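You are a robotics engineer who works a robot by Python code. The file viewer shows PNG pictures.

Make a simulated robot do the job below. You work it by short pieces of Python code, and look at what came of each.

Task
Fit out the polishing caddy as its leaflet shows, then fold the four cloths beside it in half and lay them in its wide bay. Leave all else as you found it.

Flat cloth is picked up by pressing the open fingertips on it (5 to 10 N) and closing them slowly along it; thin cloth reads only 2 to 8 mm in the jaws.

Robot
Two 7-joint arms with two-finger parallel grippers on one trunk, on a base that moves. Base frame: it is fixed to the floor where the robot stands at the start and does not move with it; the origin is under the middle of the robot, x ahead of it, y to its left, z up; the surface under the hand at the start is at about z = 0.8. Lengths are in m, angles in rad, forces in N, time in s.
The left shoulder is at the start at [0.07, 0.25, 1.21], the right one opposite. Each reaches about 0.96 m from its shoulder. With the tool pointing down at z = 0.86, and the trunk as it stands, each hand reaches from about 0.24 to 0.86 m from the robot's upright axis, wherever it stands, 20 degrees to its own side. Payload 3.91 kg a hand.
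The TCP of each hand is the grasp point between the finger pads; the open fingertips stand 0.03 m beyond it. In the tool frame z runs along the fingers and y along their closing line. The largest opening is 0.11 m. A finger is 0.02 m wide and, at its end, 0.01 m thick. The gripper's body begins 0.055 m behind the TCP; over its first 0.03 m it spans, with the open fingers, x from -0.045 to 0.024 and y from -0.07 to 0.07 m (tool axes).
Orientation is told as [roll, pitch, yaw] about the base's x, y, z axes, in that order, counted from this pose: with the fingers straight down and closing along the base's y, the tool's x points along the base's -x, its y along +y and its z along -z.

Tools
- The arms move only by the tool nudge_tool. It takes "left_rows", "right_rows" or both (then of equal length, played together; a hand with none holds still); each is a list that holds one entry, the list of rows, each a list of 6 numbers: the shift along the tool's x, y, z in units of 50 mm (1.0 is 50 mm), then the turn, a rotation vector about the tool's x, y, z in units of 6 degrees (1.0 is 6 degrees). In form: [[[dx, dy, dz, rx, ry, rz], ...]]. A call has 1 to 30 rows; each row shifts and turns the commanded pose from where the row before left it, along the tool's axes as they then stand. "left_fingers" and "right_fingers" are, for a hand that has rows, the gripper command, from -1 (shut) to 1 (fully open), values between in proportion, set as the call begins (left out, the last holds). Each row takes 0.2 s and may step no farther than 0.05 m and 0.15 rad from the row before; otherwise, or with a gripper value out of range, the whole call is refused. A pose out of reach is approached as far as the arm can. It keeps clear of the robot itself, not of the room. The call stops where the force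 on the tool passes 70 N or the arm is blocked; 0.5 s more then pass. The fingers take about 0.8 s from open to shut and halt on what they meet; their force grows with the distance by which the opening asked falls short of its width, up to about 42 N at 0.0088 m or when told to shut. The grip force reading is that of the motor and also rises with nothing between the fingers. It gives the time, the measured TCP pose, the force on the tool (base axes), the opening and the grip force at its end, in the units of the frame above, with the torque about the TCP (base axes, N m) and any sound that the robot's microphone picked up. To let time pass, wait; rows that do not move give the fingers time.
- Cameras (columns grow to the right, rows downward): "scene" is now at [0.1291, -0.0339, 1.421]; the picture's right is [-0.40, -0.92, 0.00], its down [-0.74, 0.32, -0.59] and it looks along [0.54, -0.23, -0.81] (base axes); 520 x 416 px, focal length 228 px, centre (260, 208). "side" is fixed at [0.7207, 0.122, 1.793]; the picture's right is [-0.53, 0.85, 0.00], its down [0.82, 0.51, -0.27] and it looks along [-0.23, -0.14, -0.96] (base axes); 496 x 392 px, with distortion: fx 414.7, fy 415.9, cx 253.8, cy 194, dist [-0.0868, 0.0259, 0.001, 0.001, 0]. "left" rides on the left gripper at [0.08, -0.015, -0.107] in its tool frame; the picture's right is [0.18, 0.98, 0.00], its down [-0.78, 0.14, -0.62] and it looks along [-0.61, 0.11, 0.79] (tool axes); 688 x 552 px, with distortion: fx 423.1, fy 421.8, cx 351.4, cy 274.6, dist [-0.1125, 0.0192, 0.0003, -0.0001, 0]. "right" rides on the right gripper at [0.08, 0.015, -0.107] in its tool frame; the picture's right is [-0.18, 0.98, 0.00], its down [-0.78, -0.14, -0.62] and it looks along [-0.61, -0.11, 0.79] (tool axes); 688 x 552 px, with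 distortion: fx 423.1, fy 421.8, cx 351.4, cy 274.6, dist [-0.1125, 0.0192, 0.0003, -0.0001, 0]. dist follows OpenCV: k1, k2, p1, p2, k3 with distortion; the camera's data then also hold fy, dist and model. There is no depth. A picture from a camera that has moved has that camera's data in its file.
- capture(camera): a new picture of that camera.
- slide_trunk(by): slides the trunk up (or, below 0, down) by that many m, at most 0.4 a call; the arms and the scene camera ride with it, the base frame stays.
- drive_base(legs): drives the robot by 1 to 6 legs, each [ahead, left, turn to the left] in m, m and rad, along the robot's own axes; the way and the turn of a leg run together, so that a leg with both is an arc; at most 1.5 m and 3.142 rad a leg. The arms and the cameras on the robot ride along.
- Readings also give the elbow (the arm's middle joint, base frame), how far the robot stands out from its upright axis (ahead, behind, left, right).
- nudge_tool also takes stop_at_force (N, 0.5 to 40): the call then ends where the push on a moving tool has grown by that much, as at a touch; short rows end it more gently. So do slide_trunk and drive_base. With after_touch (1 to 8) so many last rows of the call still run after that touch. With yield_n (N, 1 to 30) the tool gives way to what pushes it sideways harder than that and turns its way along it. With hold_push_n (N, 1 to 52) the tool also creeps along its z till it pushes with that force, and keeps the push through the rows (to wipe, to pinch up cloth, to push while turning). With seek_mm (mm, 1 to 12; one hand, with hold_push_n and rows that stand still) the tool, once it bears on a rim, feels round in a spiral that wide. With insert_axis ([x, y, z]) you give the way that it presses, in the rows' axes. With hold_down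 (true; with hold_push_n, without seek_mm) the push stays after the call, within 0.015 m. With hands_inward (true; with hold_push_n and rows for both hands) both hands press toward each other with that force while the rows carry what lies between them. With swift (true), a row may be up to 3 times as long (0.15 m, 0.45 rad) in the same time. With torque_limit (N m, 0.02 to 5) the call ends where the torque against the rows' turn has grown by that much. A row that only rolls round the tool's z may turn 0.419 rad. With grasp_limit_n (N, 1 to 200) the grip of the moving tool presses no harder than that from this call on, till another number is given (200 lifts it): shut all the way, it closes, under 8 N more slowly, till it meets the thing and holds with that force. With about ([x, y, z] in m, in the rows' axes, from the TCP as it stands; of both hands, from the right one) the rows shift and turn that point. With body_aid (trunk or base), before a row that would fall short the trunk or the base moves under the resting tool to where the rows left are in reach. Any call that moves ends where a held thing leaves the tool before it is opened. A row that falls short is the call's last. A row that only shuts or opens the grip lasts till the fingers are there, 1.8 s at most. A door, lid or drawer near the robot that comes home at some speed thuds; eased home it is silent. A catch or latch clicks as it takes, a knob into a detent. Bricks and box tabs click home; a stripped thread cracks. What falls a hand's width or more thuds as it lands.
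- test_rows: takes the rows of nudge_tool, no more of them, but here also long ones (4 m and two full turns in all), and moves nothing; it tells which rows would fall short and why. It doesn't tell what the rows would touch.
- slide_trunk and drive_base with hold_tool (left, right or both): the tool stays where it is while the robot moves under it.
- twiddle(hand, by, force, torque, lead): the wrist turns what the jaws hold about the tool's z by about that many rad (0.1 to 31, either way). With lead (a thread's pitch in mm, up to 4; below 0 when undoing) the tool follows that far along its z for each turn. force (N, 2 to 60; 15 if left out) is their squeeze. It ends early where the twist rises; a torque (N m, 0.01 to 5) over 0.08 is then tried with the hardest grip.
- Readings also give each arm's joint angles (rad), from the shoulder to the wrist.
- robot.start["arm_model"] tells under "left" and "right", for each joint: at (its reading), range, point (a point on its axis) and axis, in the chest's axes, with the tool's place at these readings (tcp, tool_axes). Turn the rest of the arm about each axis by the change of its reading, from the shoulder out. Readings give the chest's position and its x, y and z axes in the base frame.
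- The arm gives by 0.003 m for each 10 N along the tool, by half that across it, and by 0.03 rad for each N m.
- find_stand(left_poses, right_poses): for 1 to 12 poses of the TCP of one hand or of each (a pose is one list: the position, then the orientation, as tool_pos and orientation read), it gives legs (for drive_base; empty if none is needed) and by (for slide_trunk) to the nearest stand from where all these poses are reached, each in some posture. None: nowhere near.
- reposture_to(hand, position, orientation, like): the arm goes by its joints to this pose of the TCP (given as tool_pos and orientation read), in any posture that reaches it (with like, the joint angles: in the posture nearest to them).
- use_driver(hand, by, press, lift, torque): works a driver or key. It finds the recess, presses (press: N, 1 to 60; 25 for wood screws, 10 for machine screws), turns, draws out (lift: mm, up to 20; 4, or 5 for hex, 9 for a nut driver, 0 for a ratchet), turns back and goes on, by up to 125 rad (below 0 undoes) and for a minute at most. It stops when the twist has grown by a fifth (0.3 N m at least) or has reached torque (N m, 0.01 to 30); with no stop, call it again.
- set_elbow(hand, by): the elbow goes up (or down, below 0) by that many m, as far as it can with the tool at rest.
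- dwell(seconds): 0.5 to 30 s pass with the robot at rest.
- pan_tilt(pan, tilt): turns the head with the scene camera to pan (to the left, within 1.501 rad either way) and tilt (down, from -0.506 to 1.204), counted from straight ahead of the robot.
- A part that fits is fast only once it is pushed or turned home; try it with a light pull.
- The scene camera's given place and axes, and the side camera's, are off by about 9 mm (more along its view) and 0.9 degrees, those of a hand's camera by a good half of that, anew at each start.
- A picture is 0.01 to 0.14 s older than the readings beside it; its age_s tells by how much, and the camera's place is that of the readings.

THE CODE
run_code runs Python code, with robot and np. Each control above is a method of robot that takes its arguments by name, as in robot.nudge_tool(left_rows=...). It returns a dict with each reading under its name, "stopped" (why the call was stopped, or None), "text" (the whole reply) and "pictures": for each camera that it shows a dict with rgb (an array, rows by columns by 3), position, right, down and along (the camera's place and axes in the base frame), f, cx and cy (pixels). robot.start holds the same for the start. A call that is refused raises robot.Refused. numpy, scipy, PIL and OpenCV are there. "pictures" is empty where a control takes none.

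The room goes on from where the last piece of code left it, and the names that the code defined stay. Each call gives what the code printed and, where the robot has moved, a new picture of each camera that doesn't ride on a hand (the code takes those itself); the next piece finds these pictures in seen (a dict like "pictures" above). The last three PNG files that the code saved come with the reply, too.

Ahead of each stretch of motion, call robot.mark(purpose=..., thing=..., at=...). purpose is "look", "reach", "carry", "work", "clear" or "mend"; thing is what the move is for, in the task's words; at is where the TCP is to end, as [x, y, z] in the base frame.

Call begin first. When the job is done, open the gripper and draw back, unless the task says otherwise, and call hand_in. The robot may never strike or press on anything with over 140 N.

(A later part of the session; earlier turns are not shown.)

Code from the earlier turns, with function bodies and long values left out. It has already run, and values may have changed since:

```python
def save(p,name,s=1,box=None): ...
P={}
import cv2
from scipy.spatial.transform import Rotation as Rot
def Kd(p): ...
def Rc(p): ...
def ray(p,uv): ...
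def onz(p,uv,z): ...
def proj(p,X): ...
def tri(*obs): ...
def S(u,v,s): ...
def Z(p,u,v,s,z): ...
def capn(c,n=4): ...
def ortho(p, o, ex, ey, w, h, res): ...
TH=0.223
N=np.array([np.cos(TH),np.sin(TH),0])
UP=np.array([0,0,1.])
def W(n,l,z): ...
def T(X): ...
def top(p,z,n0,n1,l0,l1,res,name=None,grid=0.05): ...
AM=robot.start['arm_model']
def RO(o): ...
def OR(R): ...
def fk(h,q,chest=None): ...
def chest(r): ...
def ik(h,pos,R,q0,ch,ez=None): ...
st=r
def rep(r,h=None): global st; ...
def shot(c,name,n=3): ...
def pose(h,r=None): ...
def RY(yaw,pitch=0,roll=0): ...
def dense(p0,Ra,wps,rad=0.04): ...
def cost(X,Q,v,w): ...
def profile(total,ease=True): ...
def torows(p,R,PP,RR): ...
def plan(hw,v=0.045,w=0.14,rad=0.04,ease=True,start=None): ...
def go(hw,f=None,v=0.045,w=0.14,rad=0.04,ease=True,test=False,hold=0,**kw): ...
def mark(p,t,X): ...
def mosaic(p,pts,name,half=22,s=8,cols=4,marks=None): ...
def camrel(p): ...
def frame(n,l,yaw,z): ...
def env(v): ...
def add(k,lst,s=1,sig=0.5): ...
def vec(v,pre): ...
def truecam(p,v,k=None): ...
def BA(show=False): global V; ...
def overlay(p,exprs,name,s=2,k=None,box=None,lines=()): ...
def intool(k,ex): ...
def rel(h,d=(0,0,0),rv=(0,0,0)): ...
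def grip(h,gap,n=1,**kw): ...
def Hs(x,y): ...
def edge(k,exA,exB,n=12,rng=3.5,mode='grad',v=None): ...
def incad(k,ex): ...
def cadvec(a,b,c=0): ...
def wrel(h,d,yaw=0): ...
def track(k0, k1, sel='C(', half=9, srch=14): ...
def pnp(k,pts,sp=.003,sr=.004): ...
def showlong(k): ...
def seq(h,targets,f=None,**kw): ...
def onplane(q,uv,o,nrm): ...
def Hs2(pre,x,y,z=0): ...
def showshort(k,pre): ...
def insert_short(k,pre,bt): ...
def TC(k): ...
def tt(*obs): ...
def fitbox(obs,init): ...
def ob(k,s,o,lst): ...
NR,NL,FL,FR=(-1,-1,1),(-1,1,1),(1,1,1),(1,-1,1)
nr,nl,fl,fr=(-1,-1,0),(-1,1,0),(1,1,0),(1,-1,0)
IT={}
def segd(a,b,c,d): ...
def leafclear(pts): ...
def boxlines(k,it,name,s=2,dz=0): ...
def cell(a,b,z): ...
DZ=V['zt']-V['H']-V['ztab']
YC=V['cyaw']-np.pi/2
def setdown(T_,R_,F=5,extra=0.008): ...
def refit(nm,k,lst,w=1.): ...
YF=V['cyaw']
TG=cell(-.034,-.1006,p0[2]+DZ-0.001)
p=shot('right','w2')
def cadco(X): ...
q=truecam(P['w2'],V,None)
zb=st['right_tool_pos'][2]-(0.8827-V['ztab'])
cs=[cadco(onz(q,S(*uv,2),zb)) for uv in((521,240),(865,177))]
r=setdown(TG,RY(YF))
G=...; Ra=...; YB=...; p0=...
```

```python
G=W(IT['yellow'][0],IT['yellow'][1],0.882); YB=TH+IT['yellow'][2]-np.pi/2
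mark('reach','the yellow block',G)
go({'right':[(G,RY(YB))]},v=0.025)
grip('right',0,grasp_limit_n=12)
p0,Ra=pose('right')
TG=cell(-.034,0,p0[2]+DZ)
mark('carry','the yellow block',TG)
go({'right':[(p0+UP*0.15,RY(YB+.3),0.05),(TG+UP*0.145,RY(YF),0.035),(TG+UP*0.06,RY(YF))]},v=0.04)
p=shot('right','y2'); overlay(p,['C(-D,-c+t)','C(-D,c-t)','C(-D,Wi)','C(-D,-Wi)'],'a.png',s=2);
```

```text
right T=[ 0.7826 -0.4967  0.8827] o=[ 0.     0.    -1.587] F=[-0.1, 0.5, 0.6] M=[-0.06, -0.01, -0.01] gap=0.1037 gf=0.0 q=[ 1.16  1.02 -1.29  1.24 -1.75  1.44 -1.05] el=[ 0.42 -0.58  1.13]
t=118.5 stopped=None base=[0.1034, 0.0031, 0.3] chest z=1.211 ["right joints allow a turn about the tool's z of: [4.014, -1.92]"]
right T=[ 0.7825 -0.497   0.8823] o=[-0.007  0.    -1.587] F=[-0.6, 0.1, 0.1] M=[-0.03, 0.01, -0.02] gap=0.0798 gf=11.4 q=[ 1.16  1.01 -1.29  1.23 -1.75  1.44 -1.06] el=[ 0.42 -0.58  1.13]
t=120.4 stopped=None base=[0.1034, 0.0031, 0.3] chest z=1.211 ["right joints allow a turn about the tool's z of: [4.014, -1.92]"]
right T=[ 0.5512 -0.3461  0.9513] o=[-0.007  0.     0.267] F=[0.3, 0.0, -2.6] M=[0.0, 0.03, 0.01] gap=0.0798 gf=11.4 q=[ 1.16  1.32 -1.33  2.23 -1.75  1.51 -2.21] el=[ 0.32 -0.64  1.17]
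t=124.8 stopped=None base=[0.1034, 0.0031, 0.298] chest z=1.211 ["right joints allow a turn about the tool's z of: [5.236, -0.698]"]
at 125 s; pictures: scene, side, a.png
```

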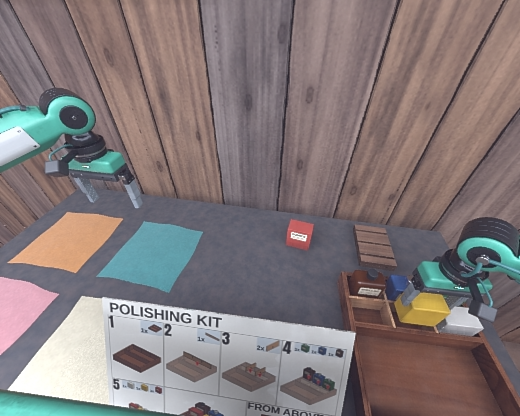

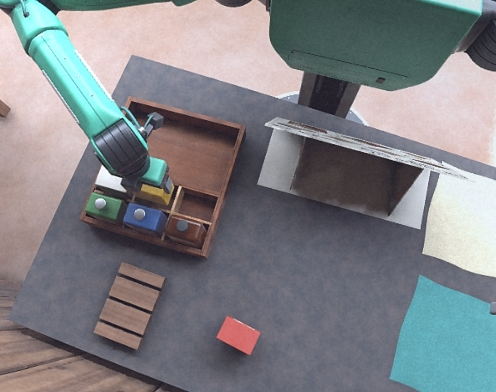

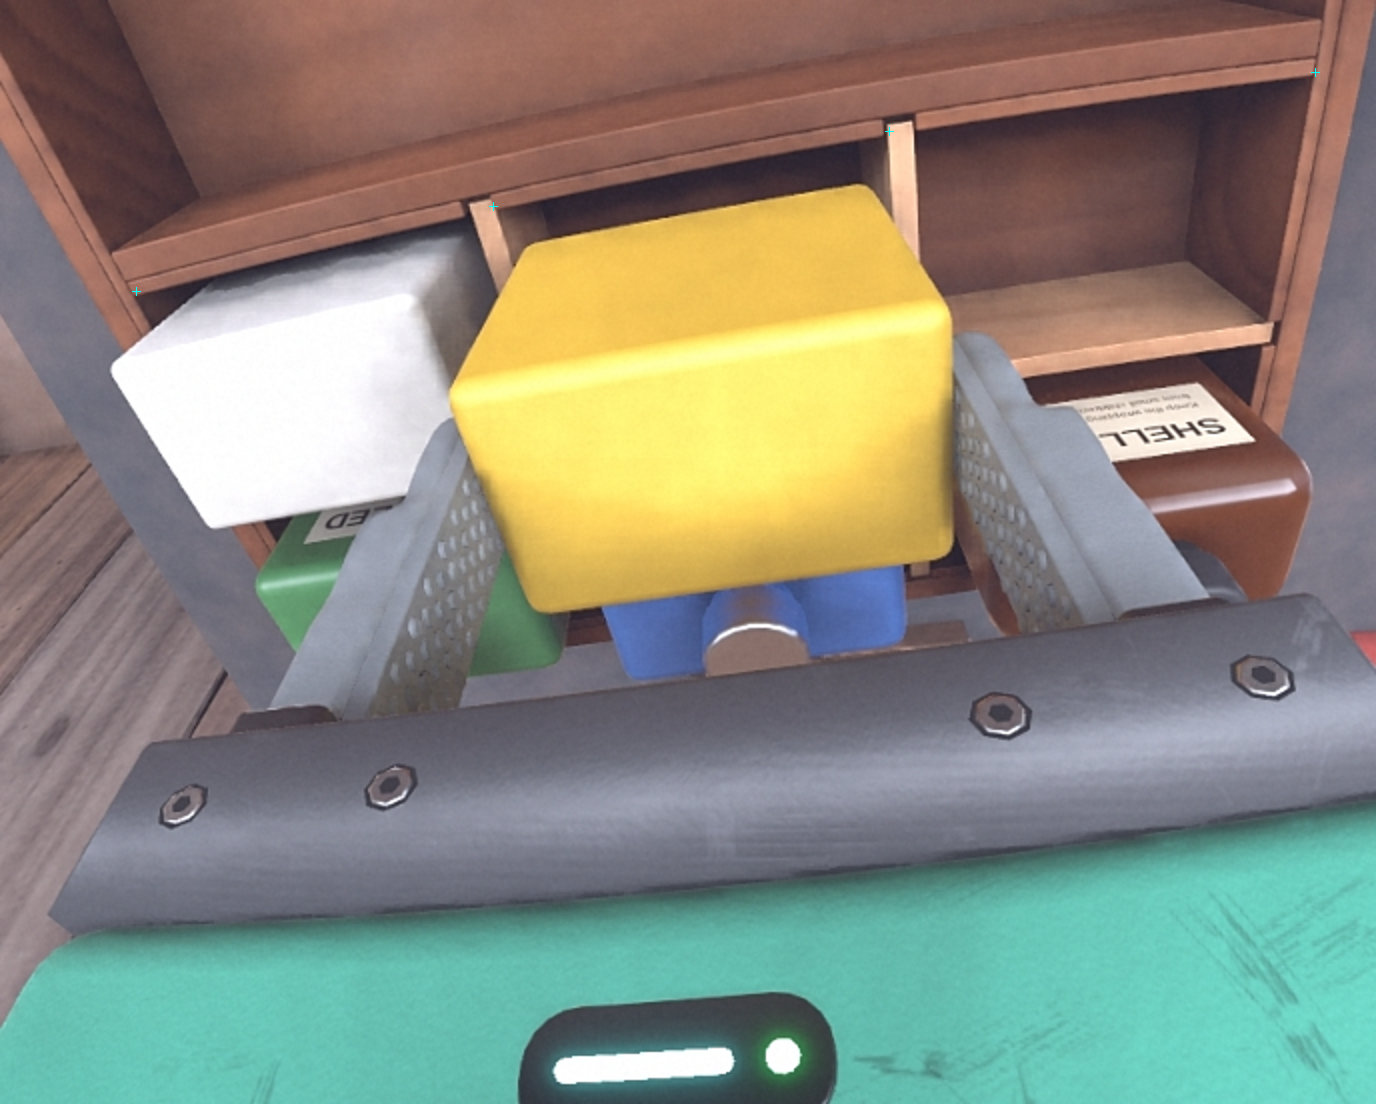

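```python
r=setdown(TG,RY(YF)); print('expected z',TG[2])
if r['stopped'] and abs(r['right_tool_pos'][2]-TG[2])<0.005:
    p0,Ra=pose('right')
    mark('clear','the yellow block',p0+UP*0.07)
    grip('right',0.089,n=2)
    G=W(IT['red'][0]-.002,IT['red'][1],0.882); YB=TH+IT['red'][2]
    mark('reach','the red carton',G)
    go({'right':[(p0+UP*0.10,Ra,0.045),(G+UP*0.09,RY(YB),0.03),(G+UP*0.055,RY(YB))]},v=0.045)
    shot('right','rd1'); boxlines('rd1',IT['red'],'a.png')
```

```text
right T=[ 0.5511 -0.3469  0.8918] o=[ 0.002 -0.007  0.277] F=[0.1, 0.0, -3.1] M=[-0.01, 0.02, 0.0] gap=0.0798 gf=11.2 q=[ 1.06  1.3  -1.38  2.18 -1.87  1.39 -2.22] el=[ 0.33 -0.64  1.15]
t=128.2 stopped=stopped in row 14 (right hand): the force on the tool changed by as much as was asked; the commanded pose now lies on the row's line, as far along as the tool got base=[0.1034, 0.0031, 0.3] chest z=1.211 ["right joints allow a turn about the tool's z of: [5.236, -0.698]", "stopped in row 14 (right hand): the force on the tool changed by as much as was asked; the commanded pose now lies on the row's line, as far along as the tool got"]
expected z 0.8923829608602352
right T=[ 0.551 -0.346  0.892] o=[ 0.002 -0.005  0.278] F=[-0.1, -0.2, -0.4] M=[0.02, 0.0, -0.01] gap=0.0889 gf=0.0 q=[ 1.06  1.3  -1.38  2.18 -1.87  1.4  -2.22] el=[ 0.33 -0.64  1.15]
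t=129.0 stopped=None base=[0.1034, 0.0031, 0.3] chest z=1.211 ["right joints allow a turn about the tool's z of: [5.236, -0.698]"]
right T=[ 0.7919 -0.0573  0.9369] o=[0.001 0.002 0.077] F=[-0.3, 0.2, 0.1] M=[-0.03, -0.04, 0.0] gap=0.0889 gf=0.0 q=[ 1.32  0.35 -1.36  1.28 -1.83  1.61 -2.02] el=[ 0.57 -0.36  1.12]
t=132.6 stopped=None base=[0.1034, 0.0031, 0.3] chest z=1.211 ["right joints allow a turn about the tool's z of: [5.236, -0.873]"]
at 133 s; pictures: scene, side, a.png
```

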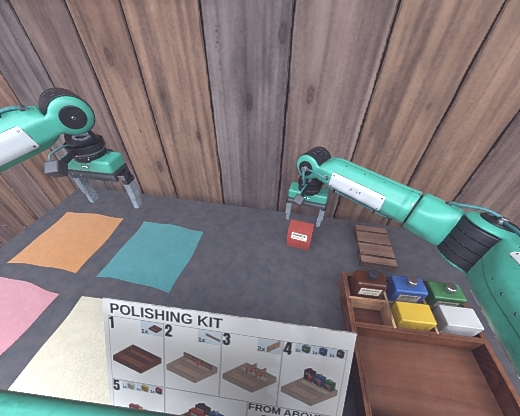

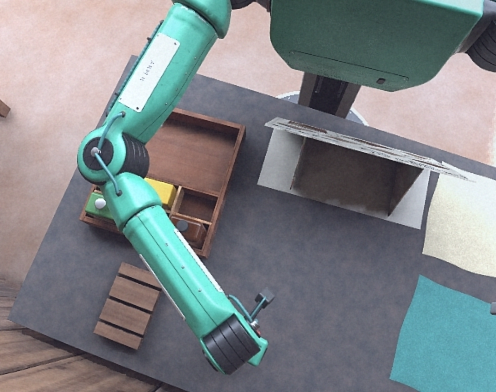

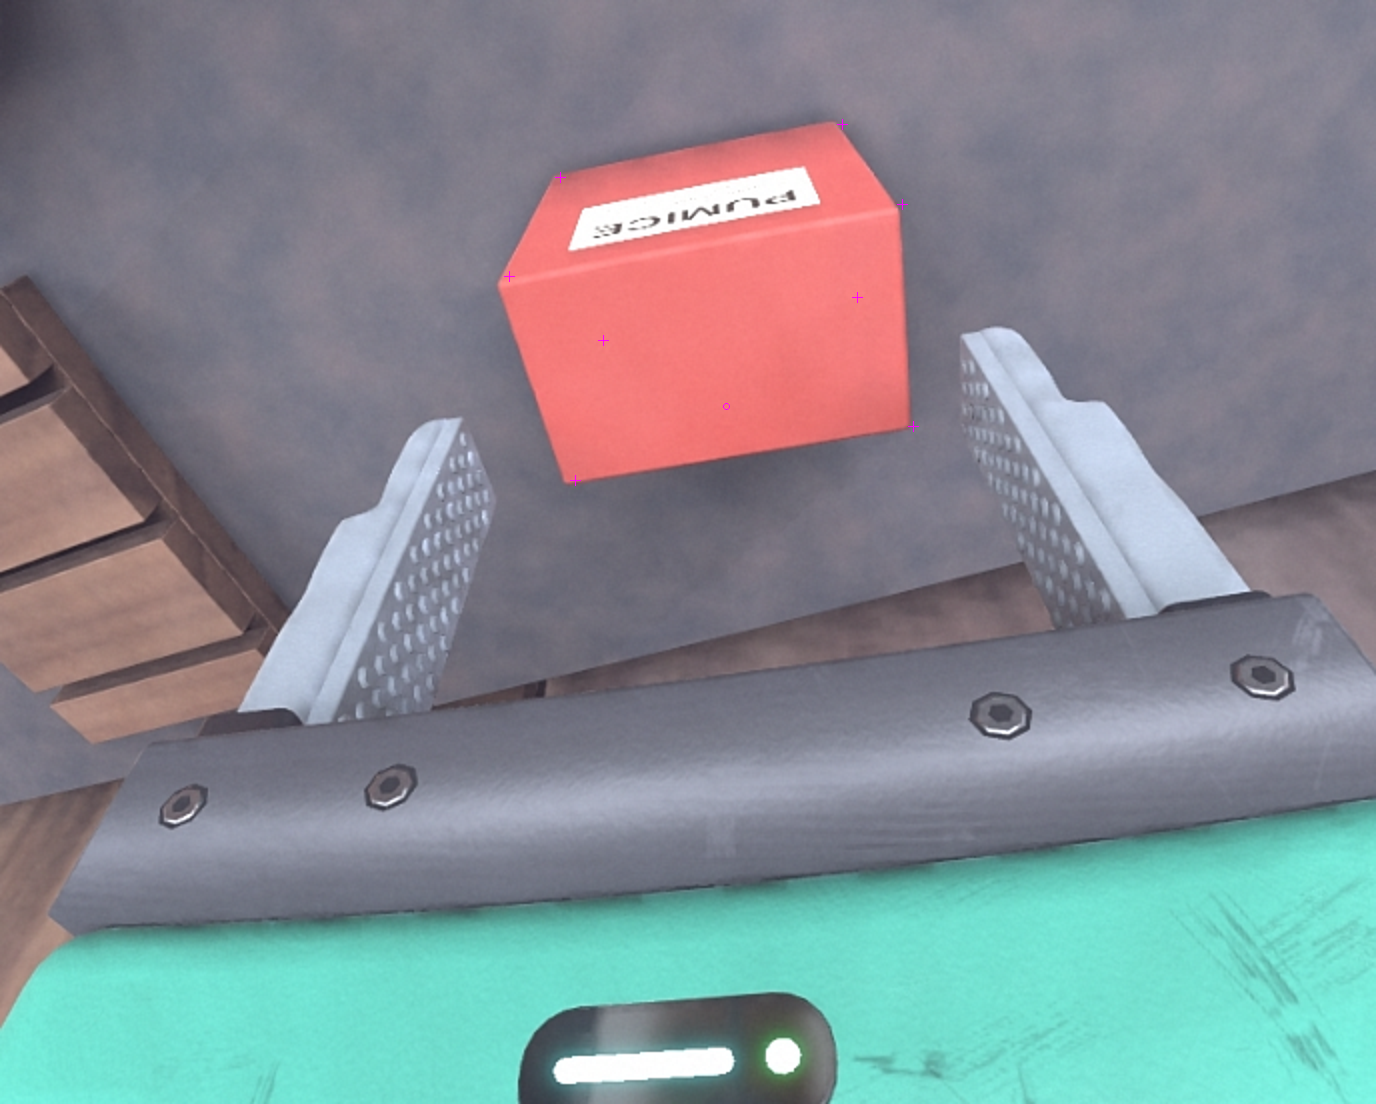

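```python
refit('red','rd1',[(556,178,nr),(838,121,nl),(499,283,NR),(900,207,NL),(911,428,FL),(566,484,FR)])
G=W(IT['red'][0],IT['red'][1],0.882); YB=TH+IT['red'][2]
mark('reach','the red carton',G)
go({'right':[(G+UP*.03,RY(YB)),(G,RY(YB))]},v=0.022,f=0.10)
grip('right',0,grasp_limit_n=7)
p0,Ra=pose('right')
TG=cell(-.034,.1006,p0[2]+DZ)
mark('carry','the red carton',TG)
go({'right':[(p0+UP*0.15,Ra,0.09),(TG+UP*0.145,RY(YF),0.035),(TG+UP*0.06,RY(YF))]},v=0.035)
p=shot('right','rd2'); overlay(p,['C(-D,c+t)','C(-D,c-t)','C(-D,Wi)','C(-D,-c-s)'],'a.png',s=2);
```

```text
red [ 0.7924 -0.055  -0.1436  0.0253  0.0396  0.8767  0.9   ] -> [ 0.7918 -0.056  -0.1392  0.0249  0.0399  0.8791  0.9   ] [-0.7  0.2  0.   1.1  0.1 -0.8 -0.2 -0.3  0.3  0.1  0.6  0.1]
right T=[ 0.7918 -0.0556  0.8817] o=[0.    0.002 0.078] F=[-0.2, 0.2, 0.0] M=[-0.03, -0.03, 0.0] gap=0.0999 gf=0.0 q=[ 1.26  0.33 -1.4   1.23 -1.87  1.53 -2.04] el=[ 0.56 -0.35  1.1 ]
t=133.8 stopped=None base=[0.1034, 0.0031, 0.3] chest z=1.211 ["right joints allow a turn about the tool's z of: [5.411, -0.873]"]
right T=[ 0.792  -0.0555  0.8826] o=[-0.005  0.     0.084] F=[1.3, -0.5, 0.1] M=[-0.04, -0.06, -0.03] gap=0.0790 gf=9.1 q=[ 1.26  0.33 -1.4   1.23 -1.87  1.53 -2.04] el=[ 0.56 -0.35  1.1 ]
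t=135.6 stopped=None base=[0.1034, 0.0031, 0.298] chest z=1.211 ["right joints allow a turn about the tool's z of: [5.411, -0.873]"]
right T=[ 0.5465 -0.2458  0.951 ] o=[ 0.007 -0.002  0.27 ] F=[0.1, 0.2, -2.4] M=[-0.02, 0.02, 0.0] gap=0.0790 gf=9.1 q=[ 1.13  1.06 -1.29  2.27 -1.8   1.62 -1.95] el=[ 0.4  -0.59  1.13]
t=140.0 stopped=None base=[0.1034, 0.0031, 0.3] chest z=1.211 ["right joints allow a turn about the tool's z of: [5.061, -1.047]"]
at 140 s; pictures: scene, side, a.png
```

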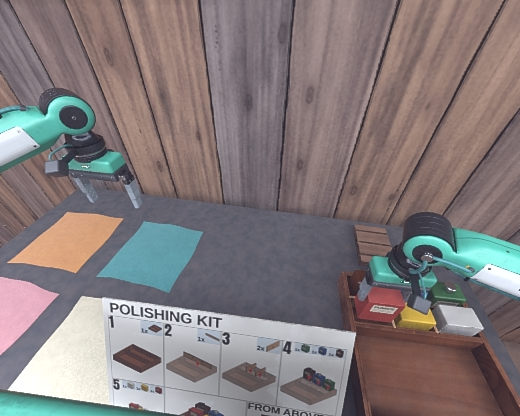

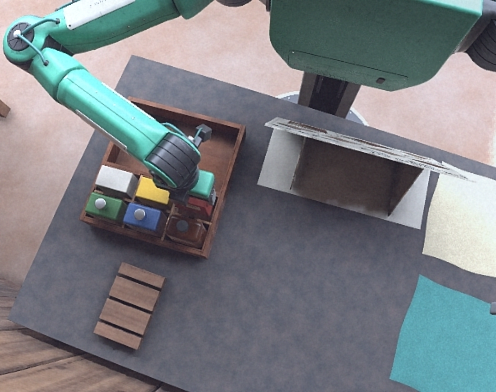

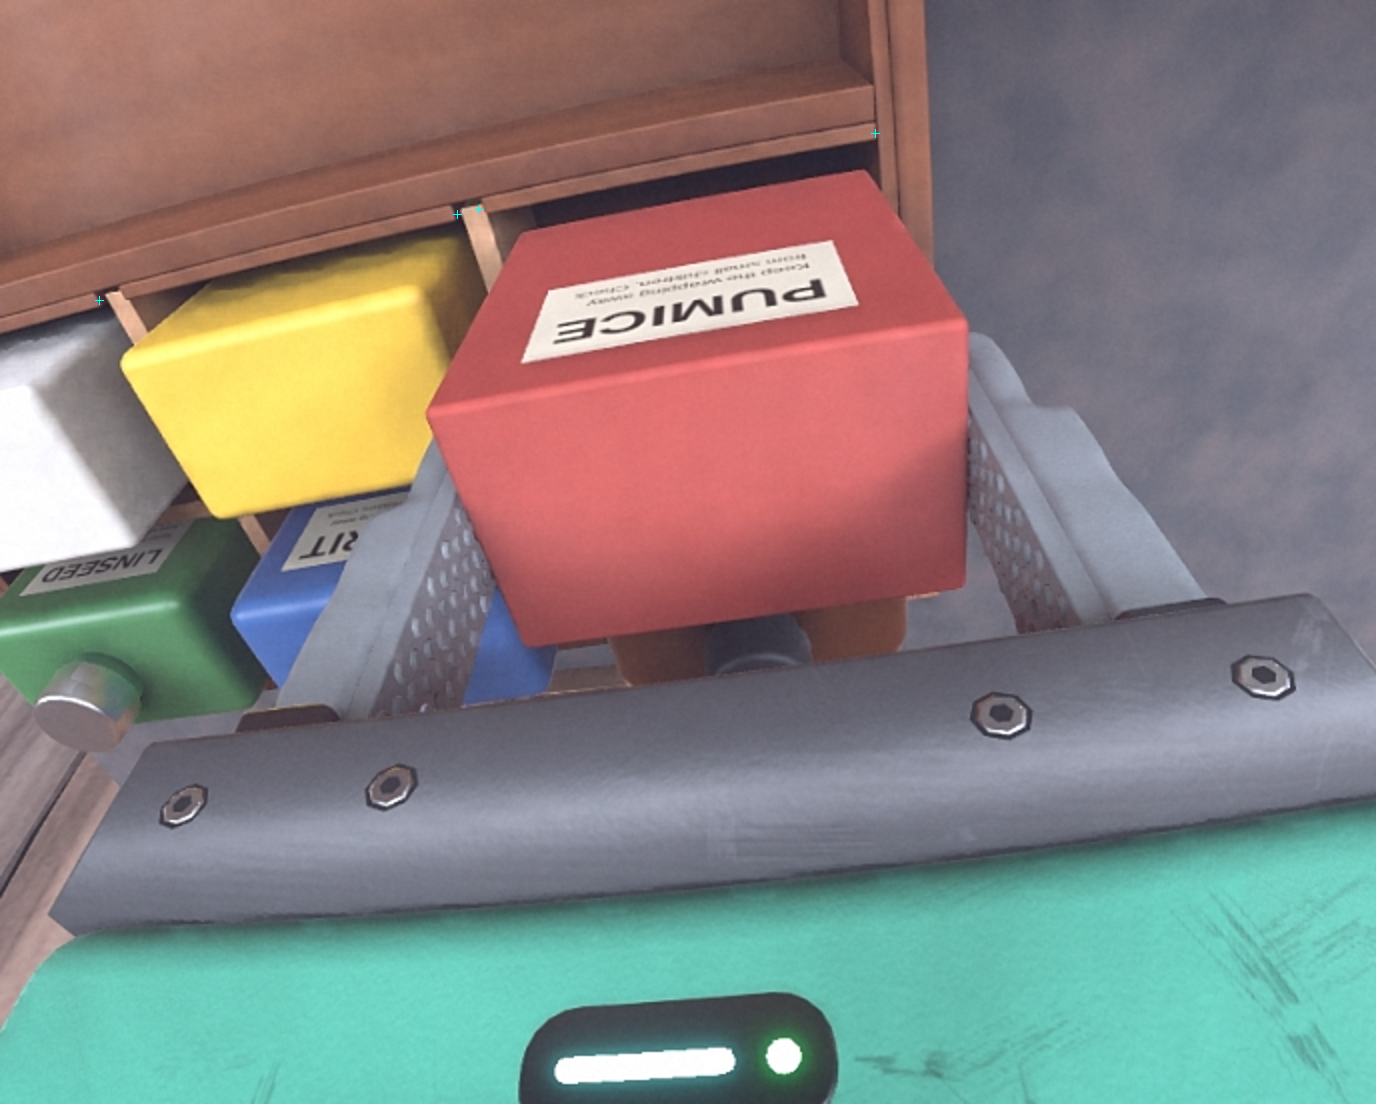

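```python
TG=cell(-.034,.0998,TG[2])
r=setdown(TG,RY(YF),F=4); print('expected z',TG[2])
if r['stopped'] and abs(r['right_tool_pos'][2]-TG[2])<0.005:
    p0,Ra=pose('right')
    mark('clear','the red carton',p0+UP*0.07)
    grip('right',0.088,n=2,grasp_limit_n=200)
shot('scene','s8',6); shot('side','d8',6)
top(TC('s8'),V['ztab']+.002,0.15,1.0,0.1,1.15,0.0008,'a.png')
top(truecam(P['l2'],V,None),V['ztab']+.002,0.15,1.0,0.1,1.15,0.0008,'b.png')
top(TC('d8'),V['ztab']+.002,0.15,1.0,-0.65,0.65,0.001,'c.png');
```

```text
right T=[ 0.5464 -0.2467  0.8916] o=[-0.005  0.     0.271] F=[-0.2, -0.1, -0.6] M=[-0.06, -0.08, 0.0] gap=0.0790 gf=9.6 q=[ 1.05  1.05 -1.37  2.22 -1.93  1.53 -1.96] el=[ 0.4  -0.59  1.11]
t=143.5 stopped=stopped in row 15 (right hand): the force on the tool changed by as much as was asked; the commanded pose now lies on the row's line, as far along as the tool got base=[0.1034, 0.0031, 0.3] chest z=1.211 ["right joints allow a turn about the tool's z of: [5.236, -1.047]", "stopped in row 15 (right hand): the force on the tool changed by as much as was asked; the commanded pose now lies on the row's line, as far along as the tool got"]
expected z 0.8926829608602352
right T=[ 0.5463 -0.2465  0.8919] o=[-0.005  0.     0.271] F=[-0.2, 0.1, -0.1] M=[-0.03, -0.03, 0.0] gap=0.0882 gf=0.0 q=[ 1.05  1.05 -1.37  2.22 -1.93  1.53 -1.96] el=[ 0.4  -0.59  1.11]
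t=144.2 stopped=None base=[0.1034, 0.0031, 0.3] chest z=1.211 ["right joints allow a turn about the tool's z of: [5.236, -1.047]"]
at 144 s; pictures: scene, side, a.png, b.png, c.png
```

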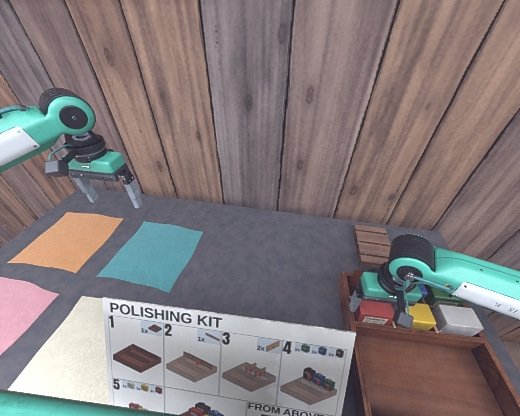

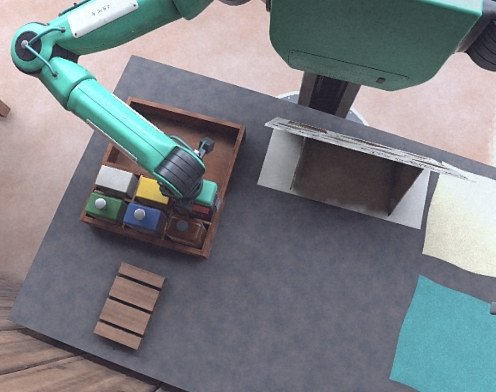

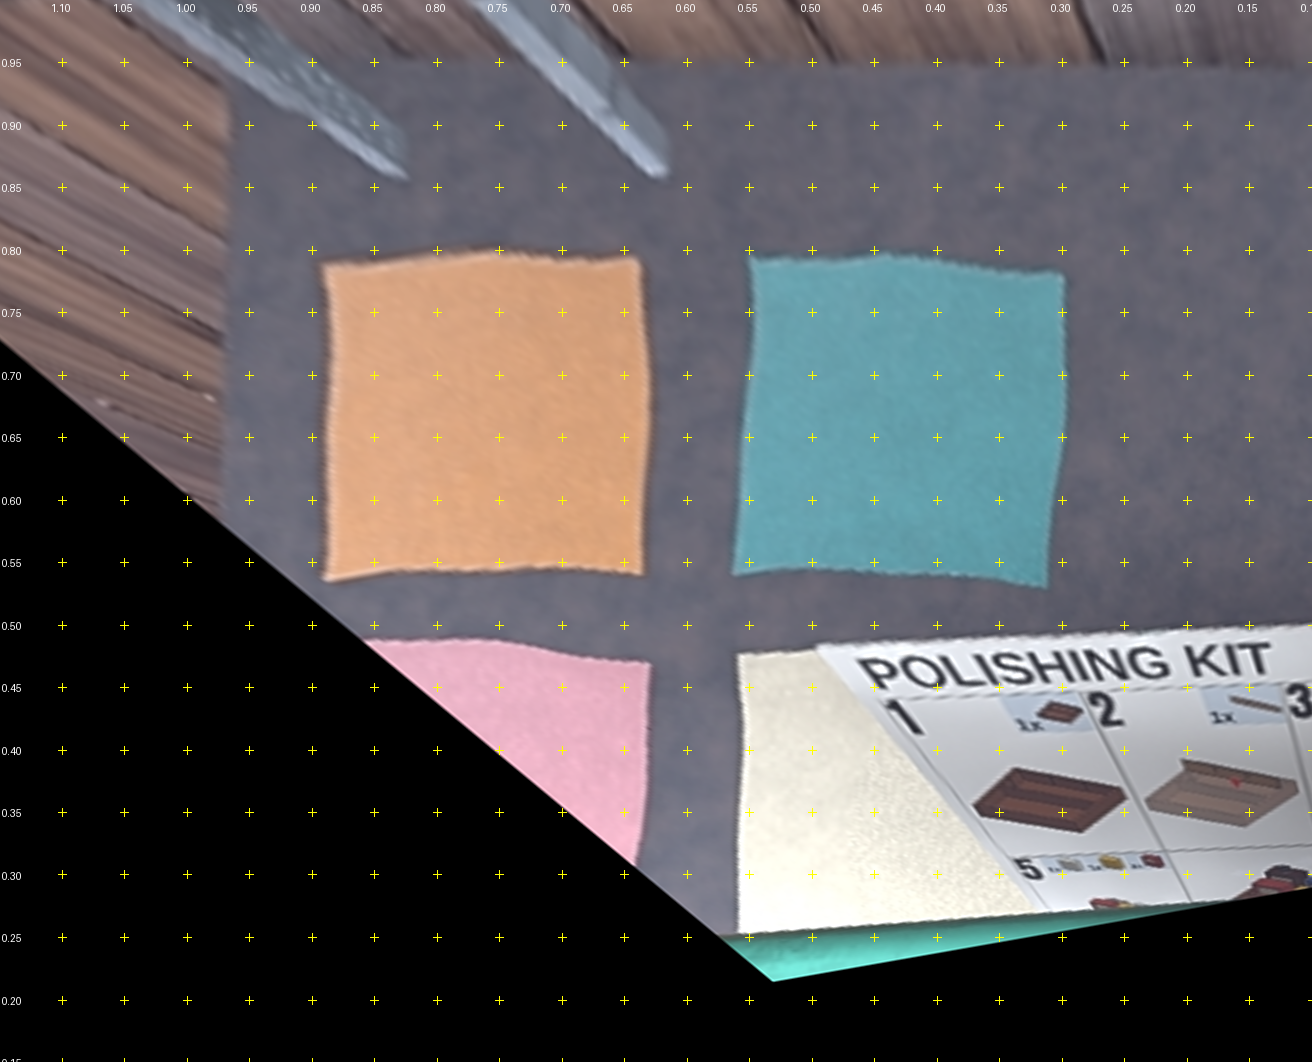

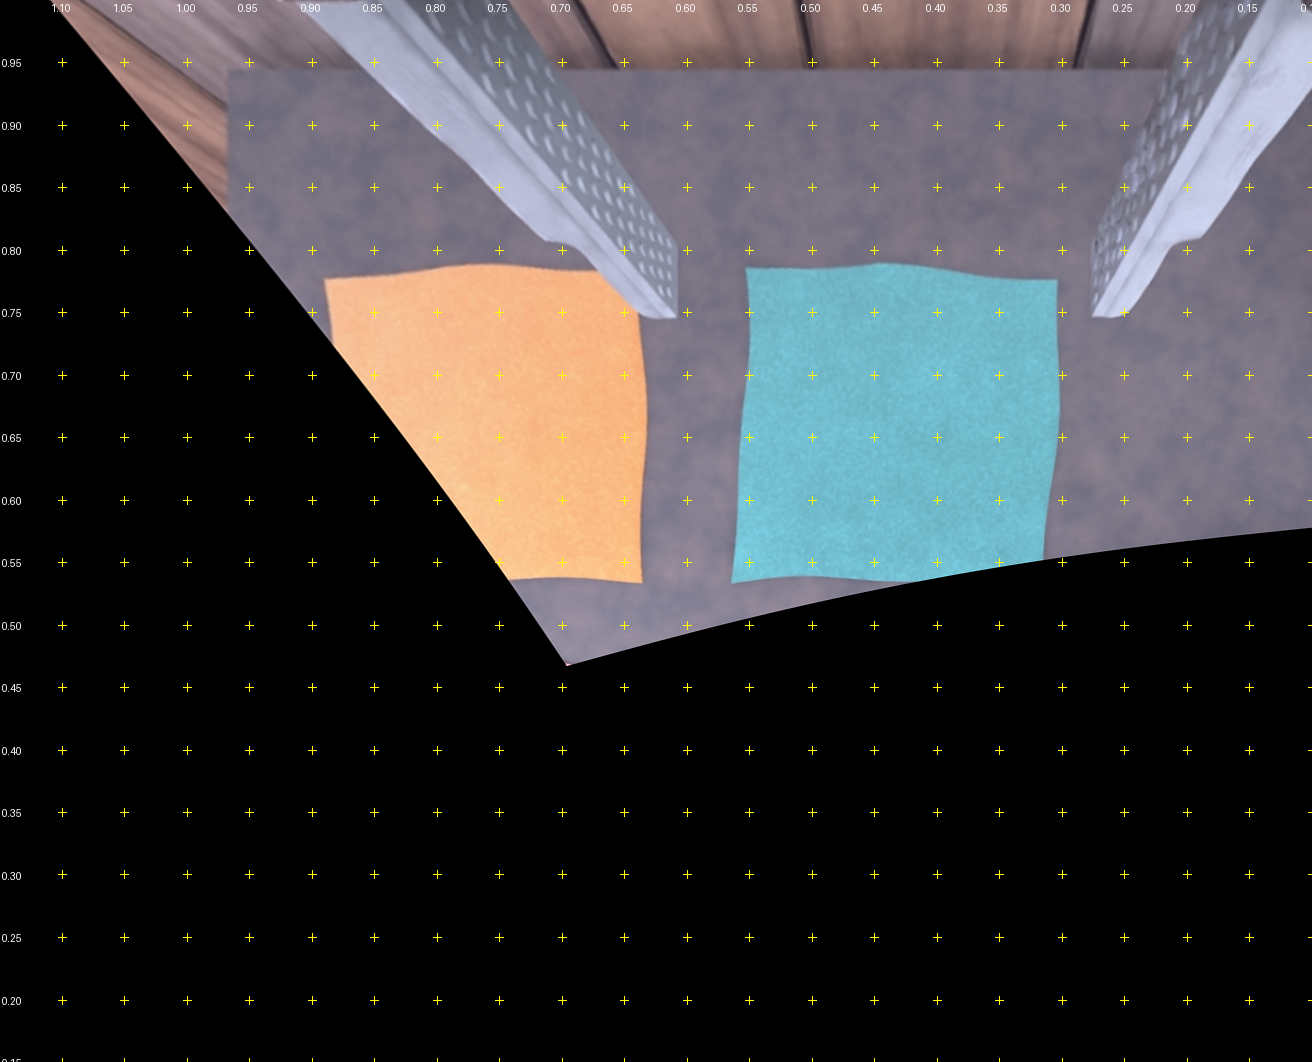

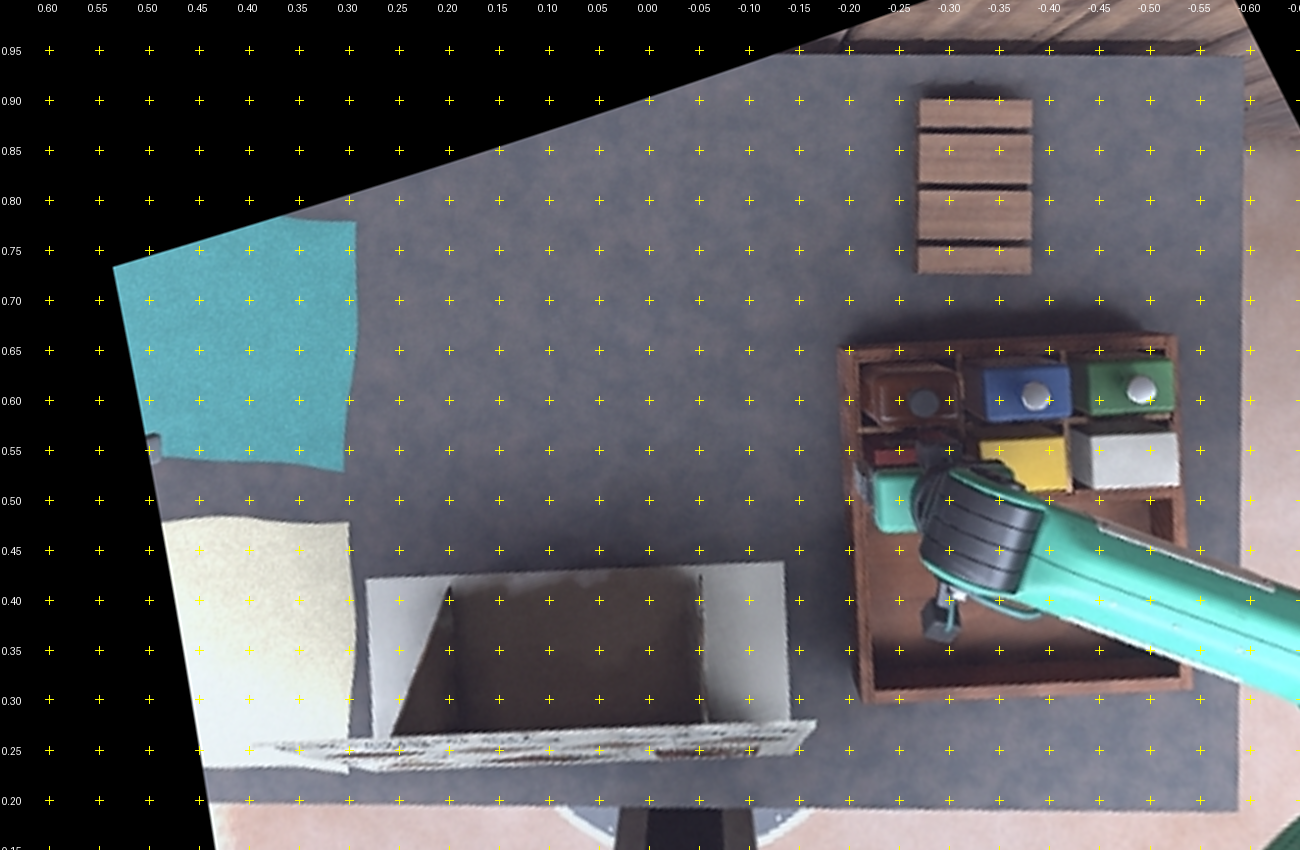

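```python
p0,Ra=pose('right'); qa=np.array(st['right_joint angles']); cha=chest(st)
mark('clear','the red carton',p0+UP*0.30)
go({'right':[(p0+UP*0.15,Ra),(p0+UP*0.30+N*0.03,Ra)]},v=0.045)
qb=np.array(st['right_joint angles']); pb,Rb=pose('right')
save(shot('right','top1'),'a.png',2)
mark('look','the floor toward the cloths',pb)
rep(robot.pan_tilt(pan=1.35,tilt=0.72),'right')
save(shot('scene','s9'),'b.png',3)
print('room corner',T(Z(P['scene2'],262,455,3,0)))
```

```text
right T=[ 0.577  -0.2481  1.1917] o=[0.002 0.002 0.271] F=[0.1, 0.1, -0.1] M=[-0.02, 0.01, 0.0] gap=0.0882 gf=0.2 q=[ 1.79  1.   -1.34  2.09 -1.25  1.87 -1.96] el=[ 0.44 -0.57  1.27]
t=146.5 stopped=None base=[0.1034, 0.0031, 0.298] chest z=1.212 ["right joints allow a turn about the tool's z of: [5.061, -1.047]"]
right T=[ 0.5773 -0.2478  1.1919] o=[0.002 0.002 0.269] F=[0.3, -0.1, 0.5] M=[0.0, 0.04, 0.0] gap=0.0882 gf=0.0 q=[ 1.79  1.   -1.33  2.08 -1.25  1.87 -1.96] el=[ 0.44 -0.57  1.27]
t=148.3 stopped=None base=[0.1034, 0.0031, 0.3] chest z=1.212 []
room corner [0.9834 2.4102 0.    ]
at 148 s; pictures: scene, side, a.png, b.png
```

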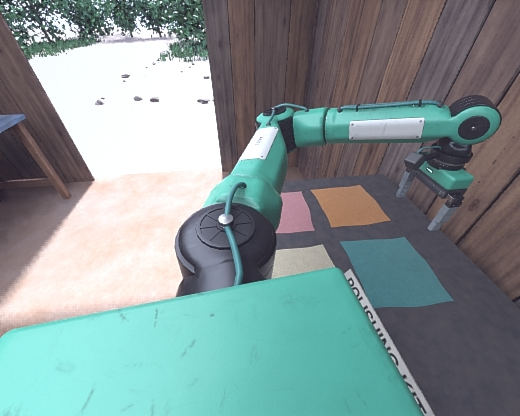

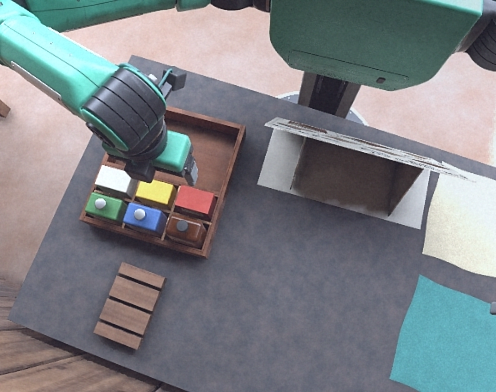

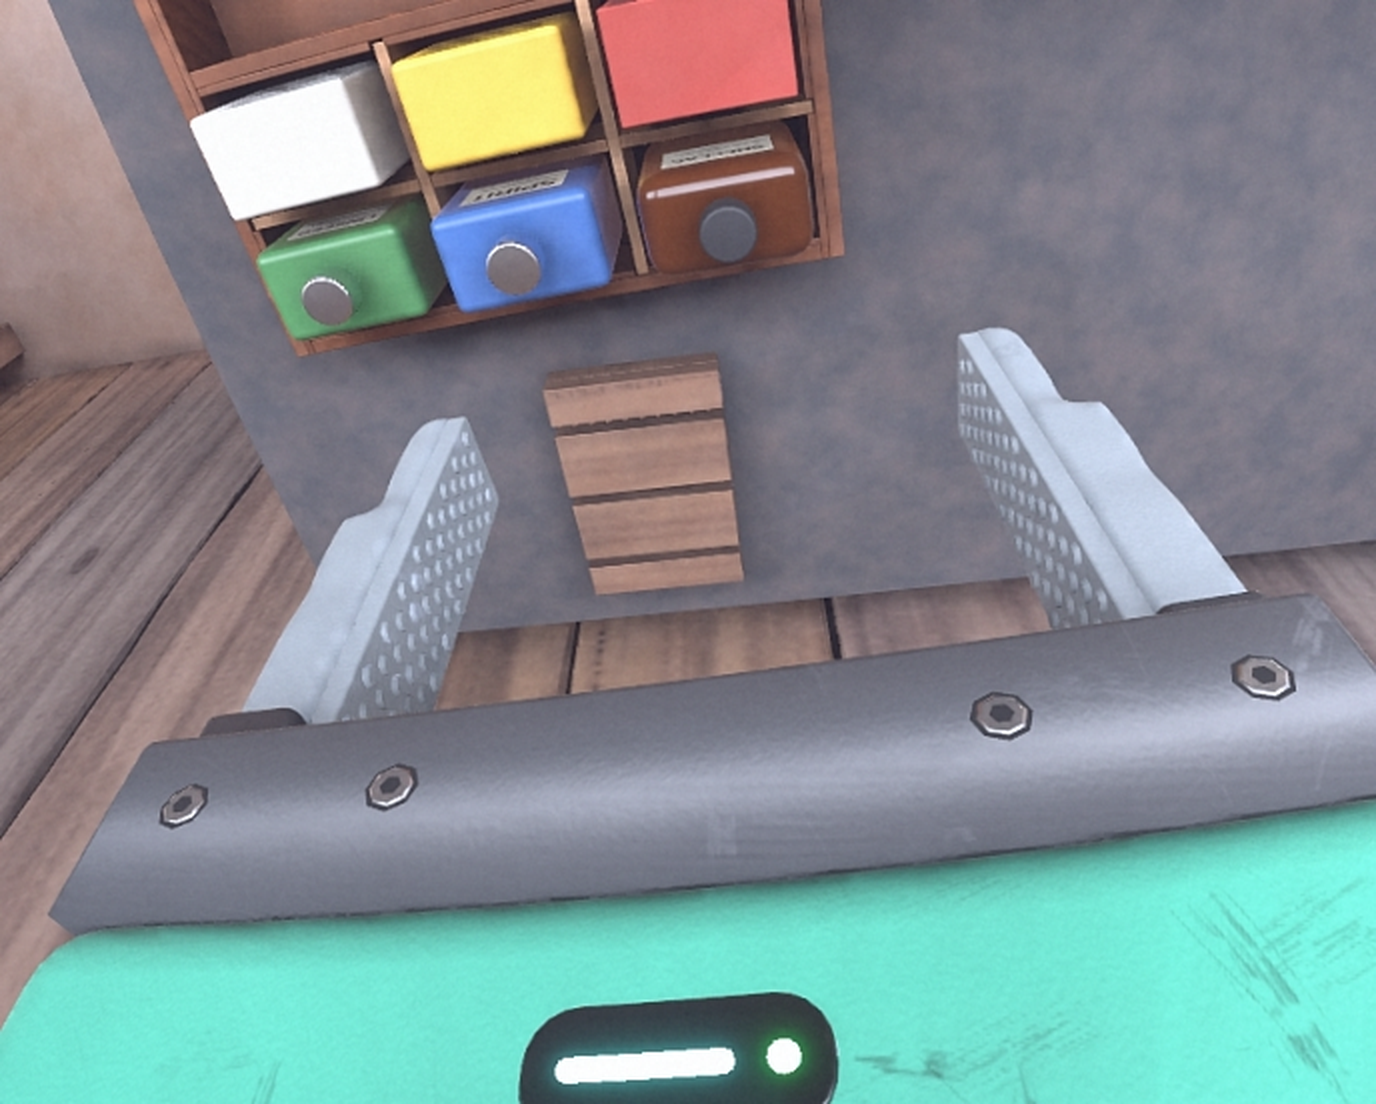

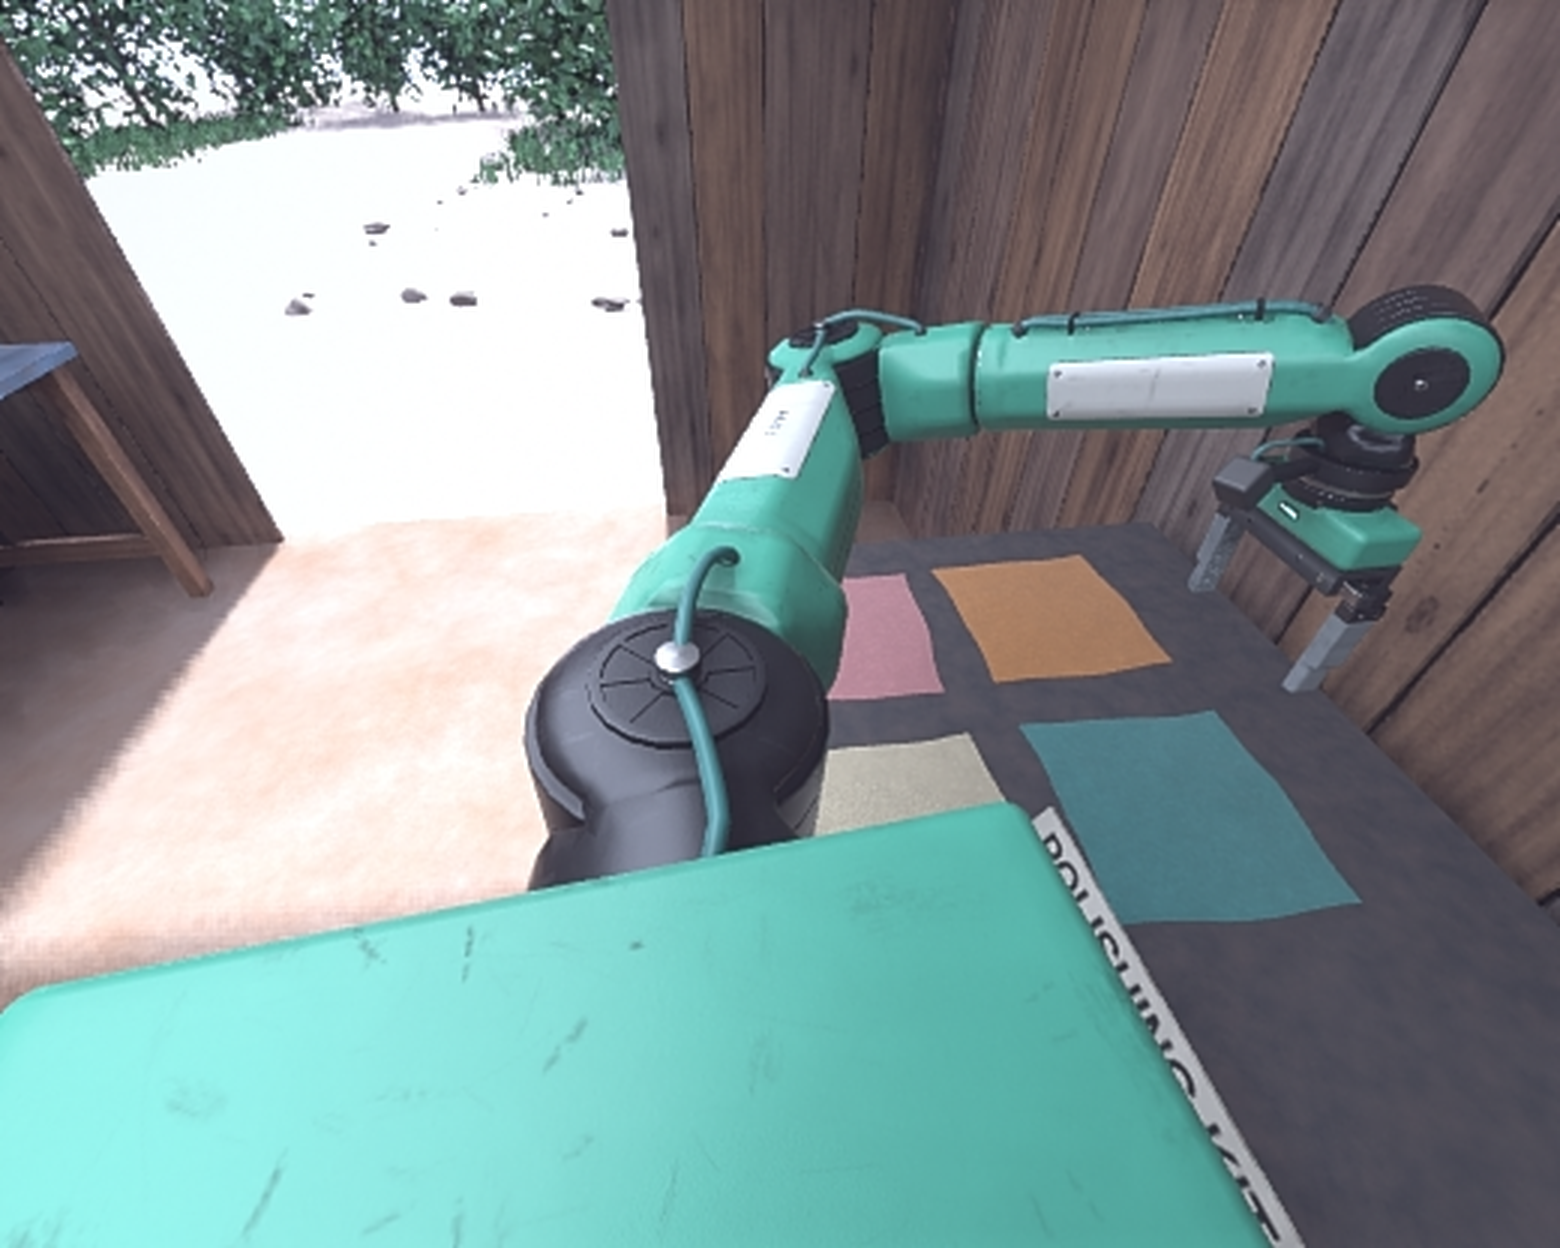

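```python
def fkJ(h,q,ch):
    m=AM[h];R=np.eye(3);t=np.zeros(3);pts=[];axs=[]
    for i in range(7):
        a=np.array(m['axis'][i]);a=a/np.linalg.norm(a);p=np.array(m['point'][i]);pts.append(R@p+t);axs.append(R@a)
        Ri=cv2.Rodrigues(a*(q[i]-m['at'][i]))[0]; t=t+R@(p-Ri@p);R=R@Ri
    cp,cR=ch;pos=cR@(R@np.array(m['tcp'])+t)+cp;Rt=cR@R@np.array(m['tool_axes']).T;pts=np.array(pts)@cR.T+cp;axs=np.array(axs)@cR.T
    J=np.r_[np.cross(axs,pos-pts).T,axs.T];return pos,Rt,pts,J
def follow(h,q,ch,poses,sub=4):
    q=np.array(q,float);out=[]
    for p,R in poses:
        for it in range(60):
            pos,Rt,pts,J=fkJ(h,q,ch);e=np.r_[p-pos,Rot.from_matrix(R@Rt.T).as_rotvec()]
            if np.linalg.norm(e)<2e-4: break
            sc_=min(1,0.015/(np.linalg.norm(e[:3])+1e-9),0.08/(np.linalg.norm(e[3:])+1e-9))
            q=q+J.T@np.linalg.solve(J@J.T+1e-5*np.eye(6),e*sc_)
        out.append((q.copy(),pts))
    return out
o=follow('right',qa,cha,[(p0+UP*.15,Ra),(pb,Rb)]); print(o[-1][0].round(2),qb)
o=follow('left',P['l1']['st']['left_joint angles'],cha,[pose('left')]); print(o[-1][0].round(2),st['left_joint angles'])
s1=P['r15']['st'];o=follow('right',s1['right_joint angles'],cha,[(W(.566,-.296,.98),Ra),(W(.714,.034,.98),RY(.168)),pose('right',P['g1']['st'])]); print(o[-1][0].round(2),P['g1']['st']['right_joint angles'])
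s9=TC('s9');s8=TC('s8');d8=TC('d8')
print('leaflet TL',tt(('s8',103,298.5,1),('d8',476,181.5,1),('s9',1050,808,3)),'TR',tt(('s8',354.5,332,1),('d8',264,124.5,1)))
```

```text
[ 1.57  0.95 -1.07  2.07 -1.31  2.   -1.93] [ 1.792  0.997 -1.335  2.086 -1.248  1.869 -1.962]
[ 1.54  1.18 -1.32  1.86  1.62 -1.78  0.61] [1.522, 1.194, -1.297, 1.871, 1.62, -1.789, 0.607]
[ 1.19  0.2  -1.26  1.4  -1.98  1.73 -1.9 ] [1.264, 0.225, -1.368, 1.421, -1.89, 1.655, -1.859]
leaflet TL (array([0.3808, 0.2849, 1.0645]), array([0.0019, 0.0029, 0.0046])) TR (array([ 0.3998, -0.1324,  1.0658]), array([0.0004, 0.0004]))
at 148 s; pictures: none, as the robot has not moved
```

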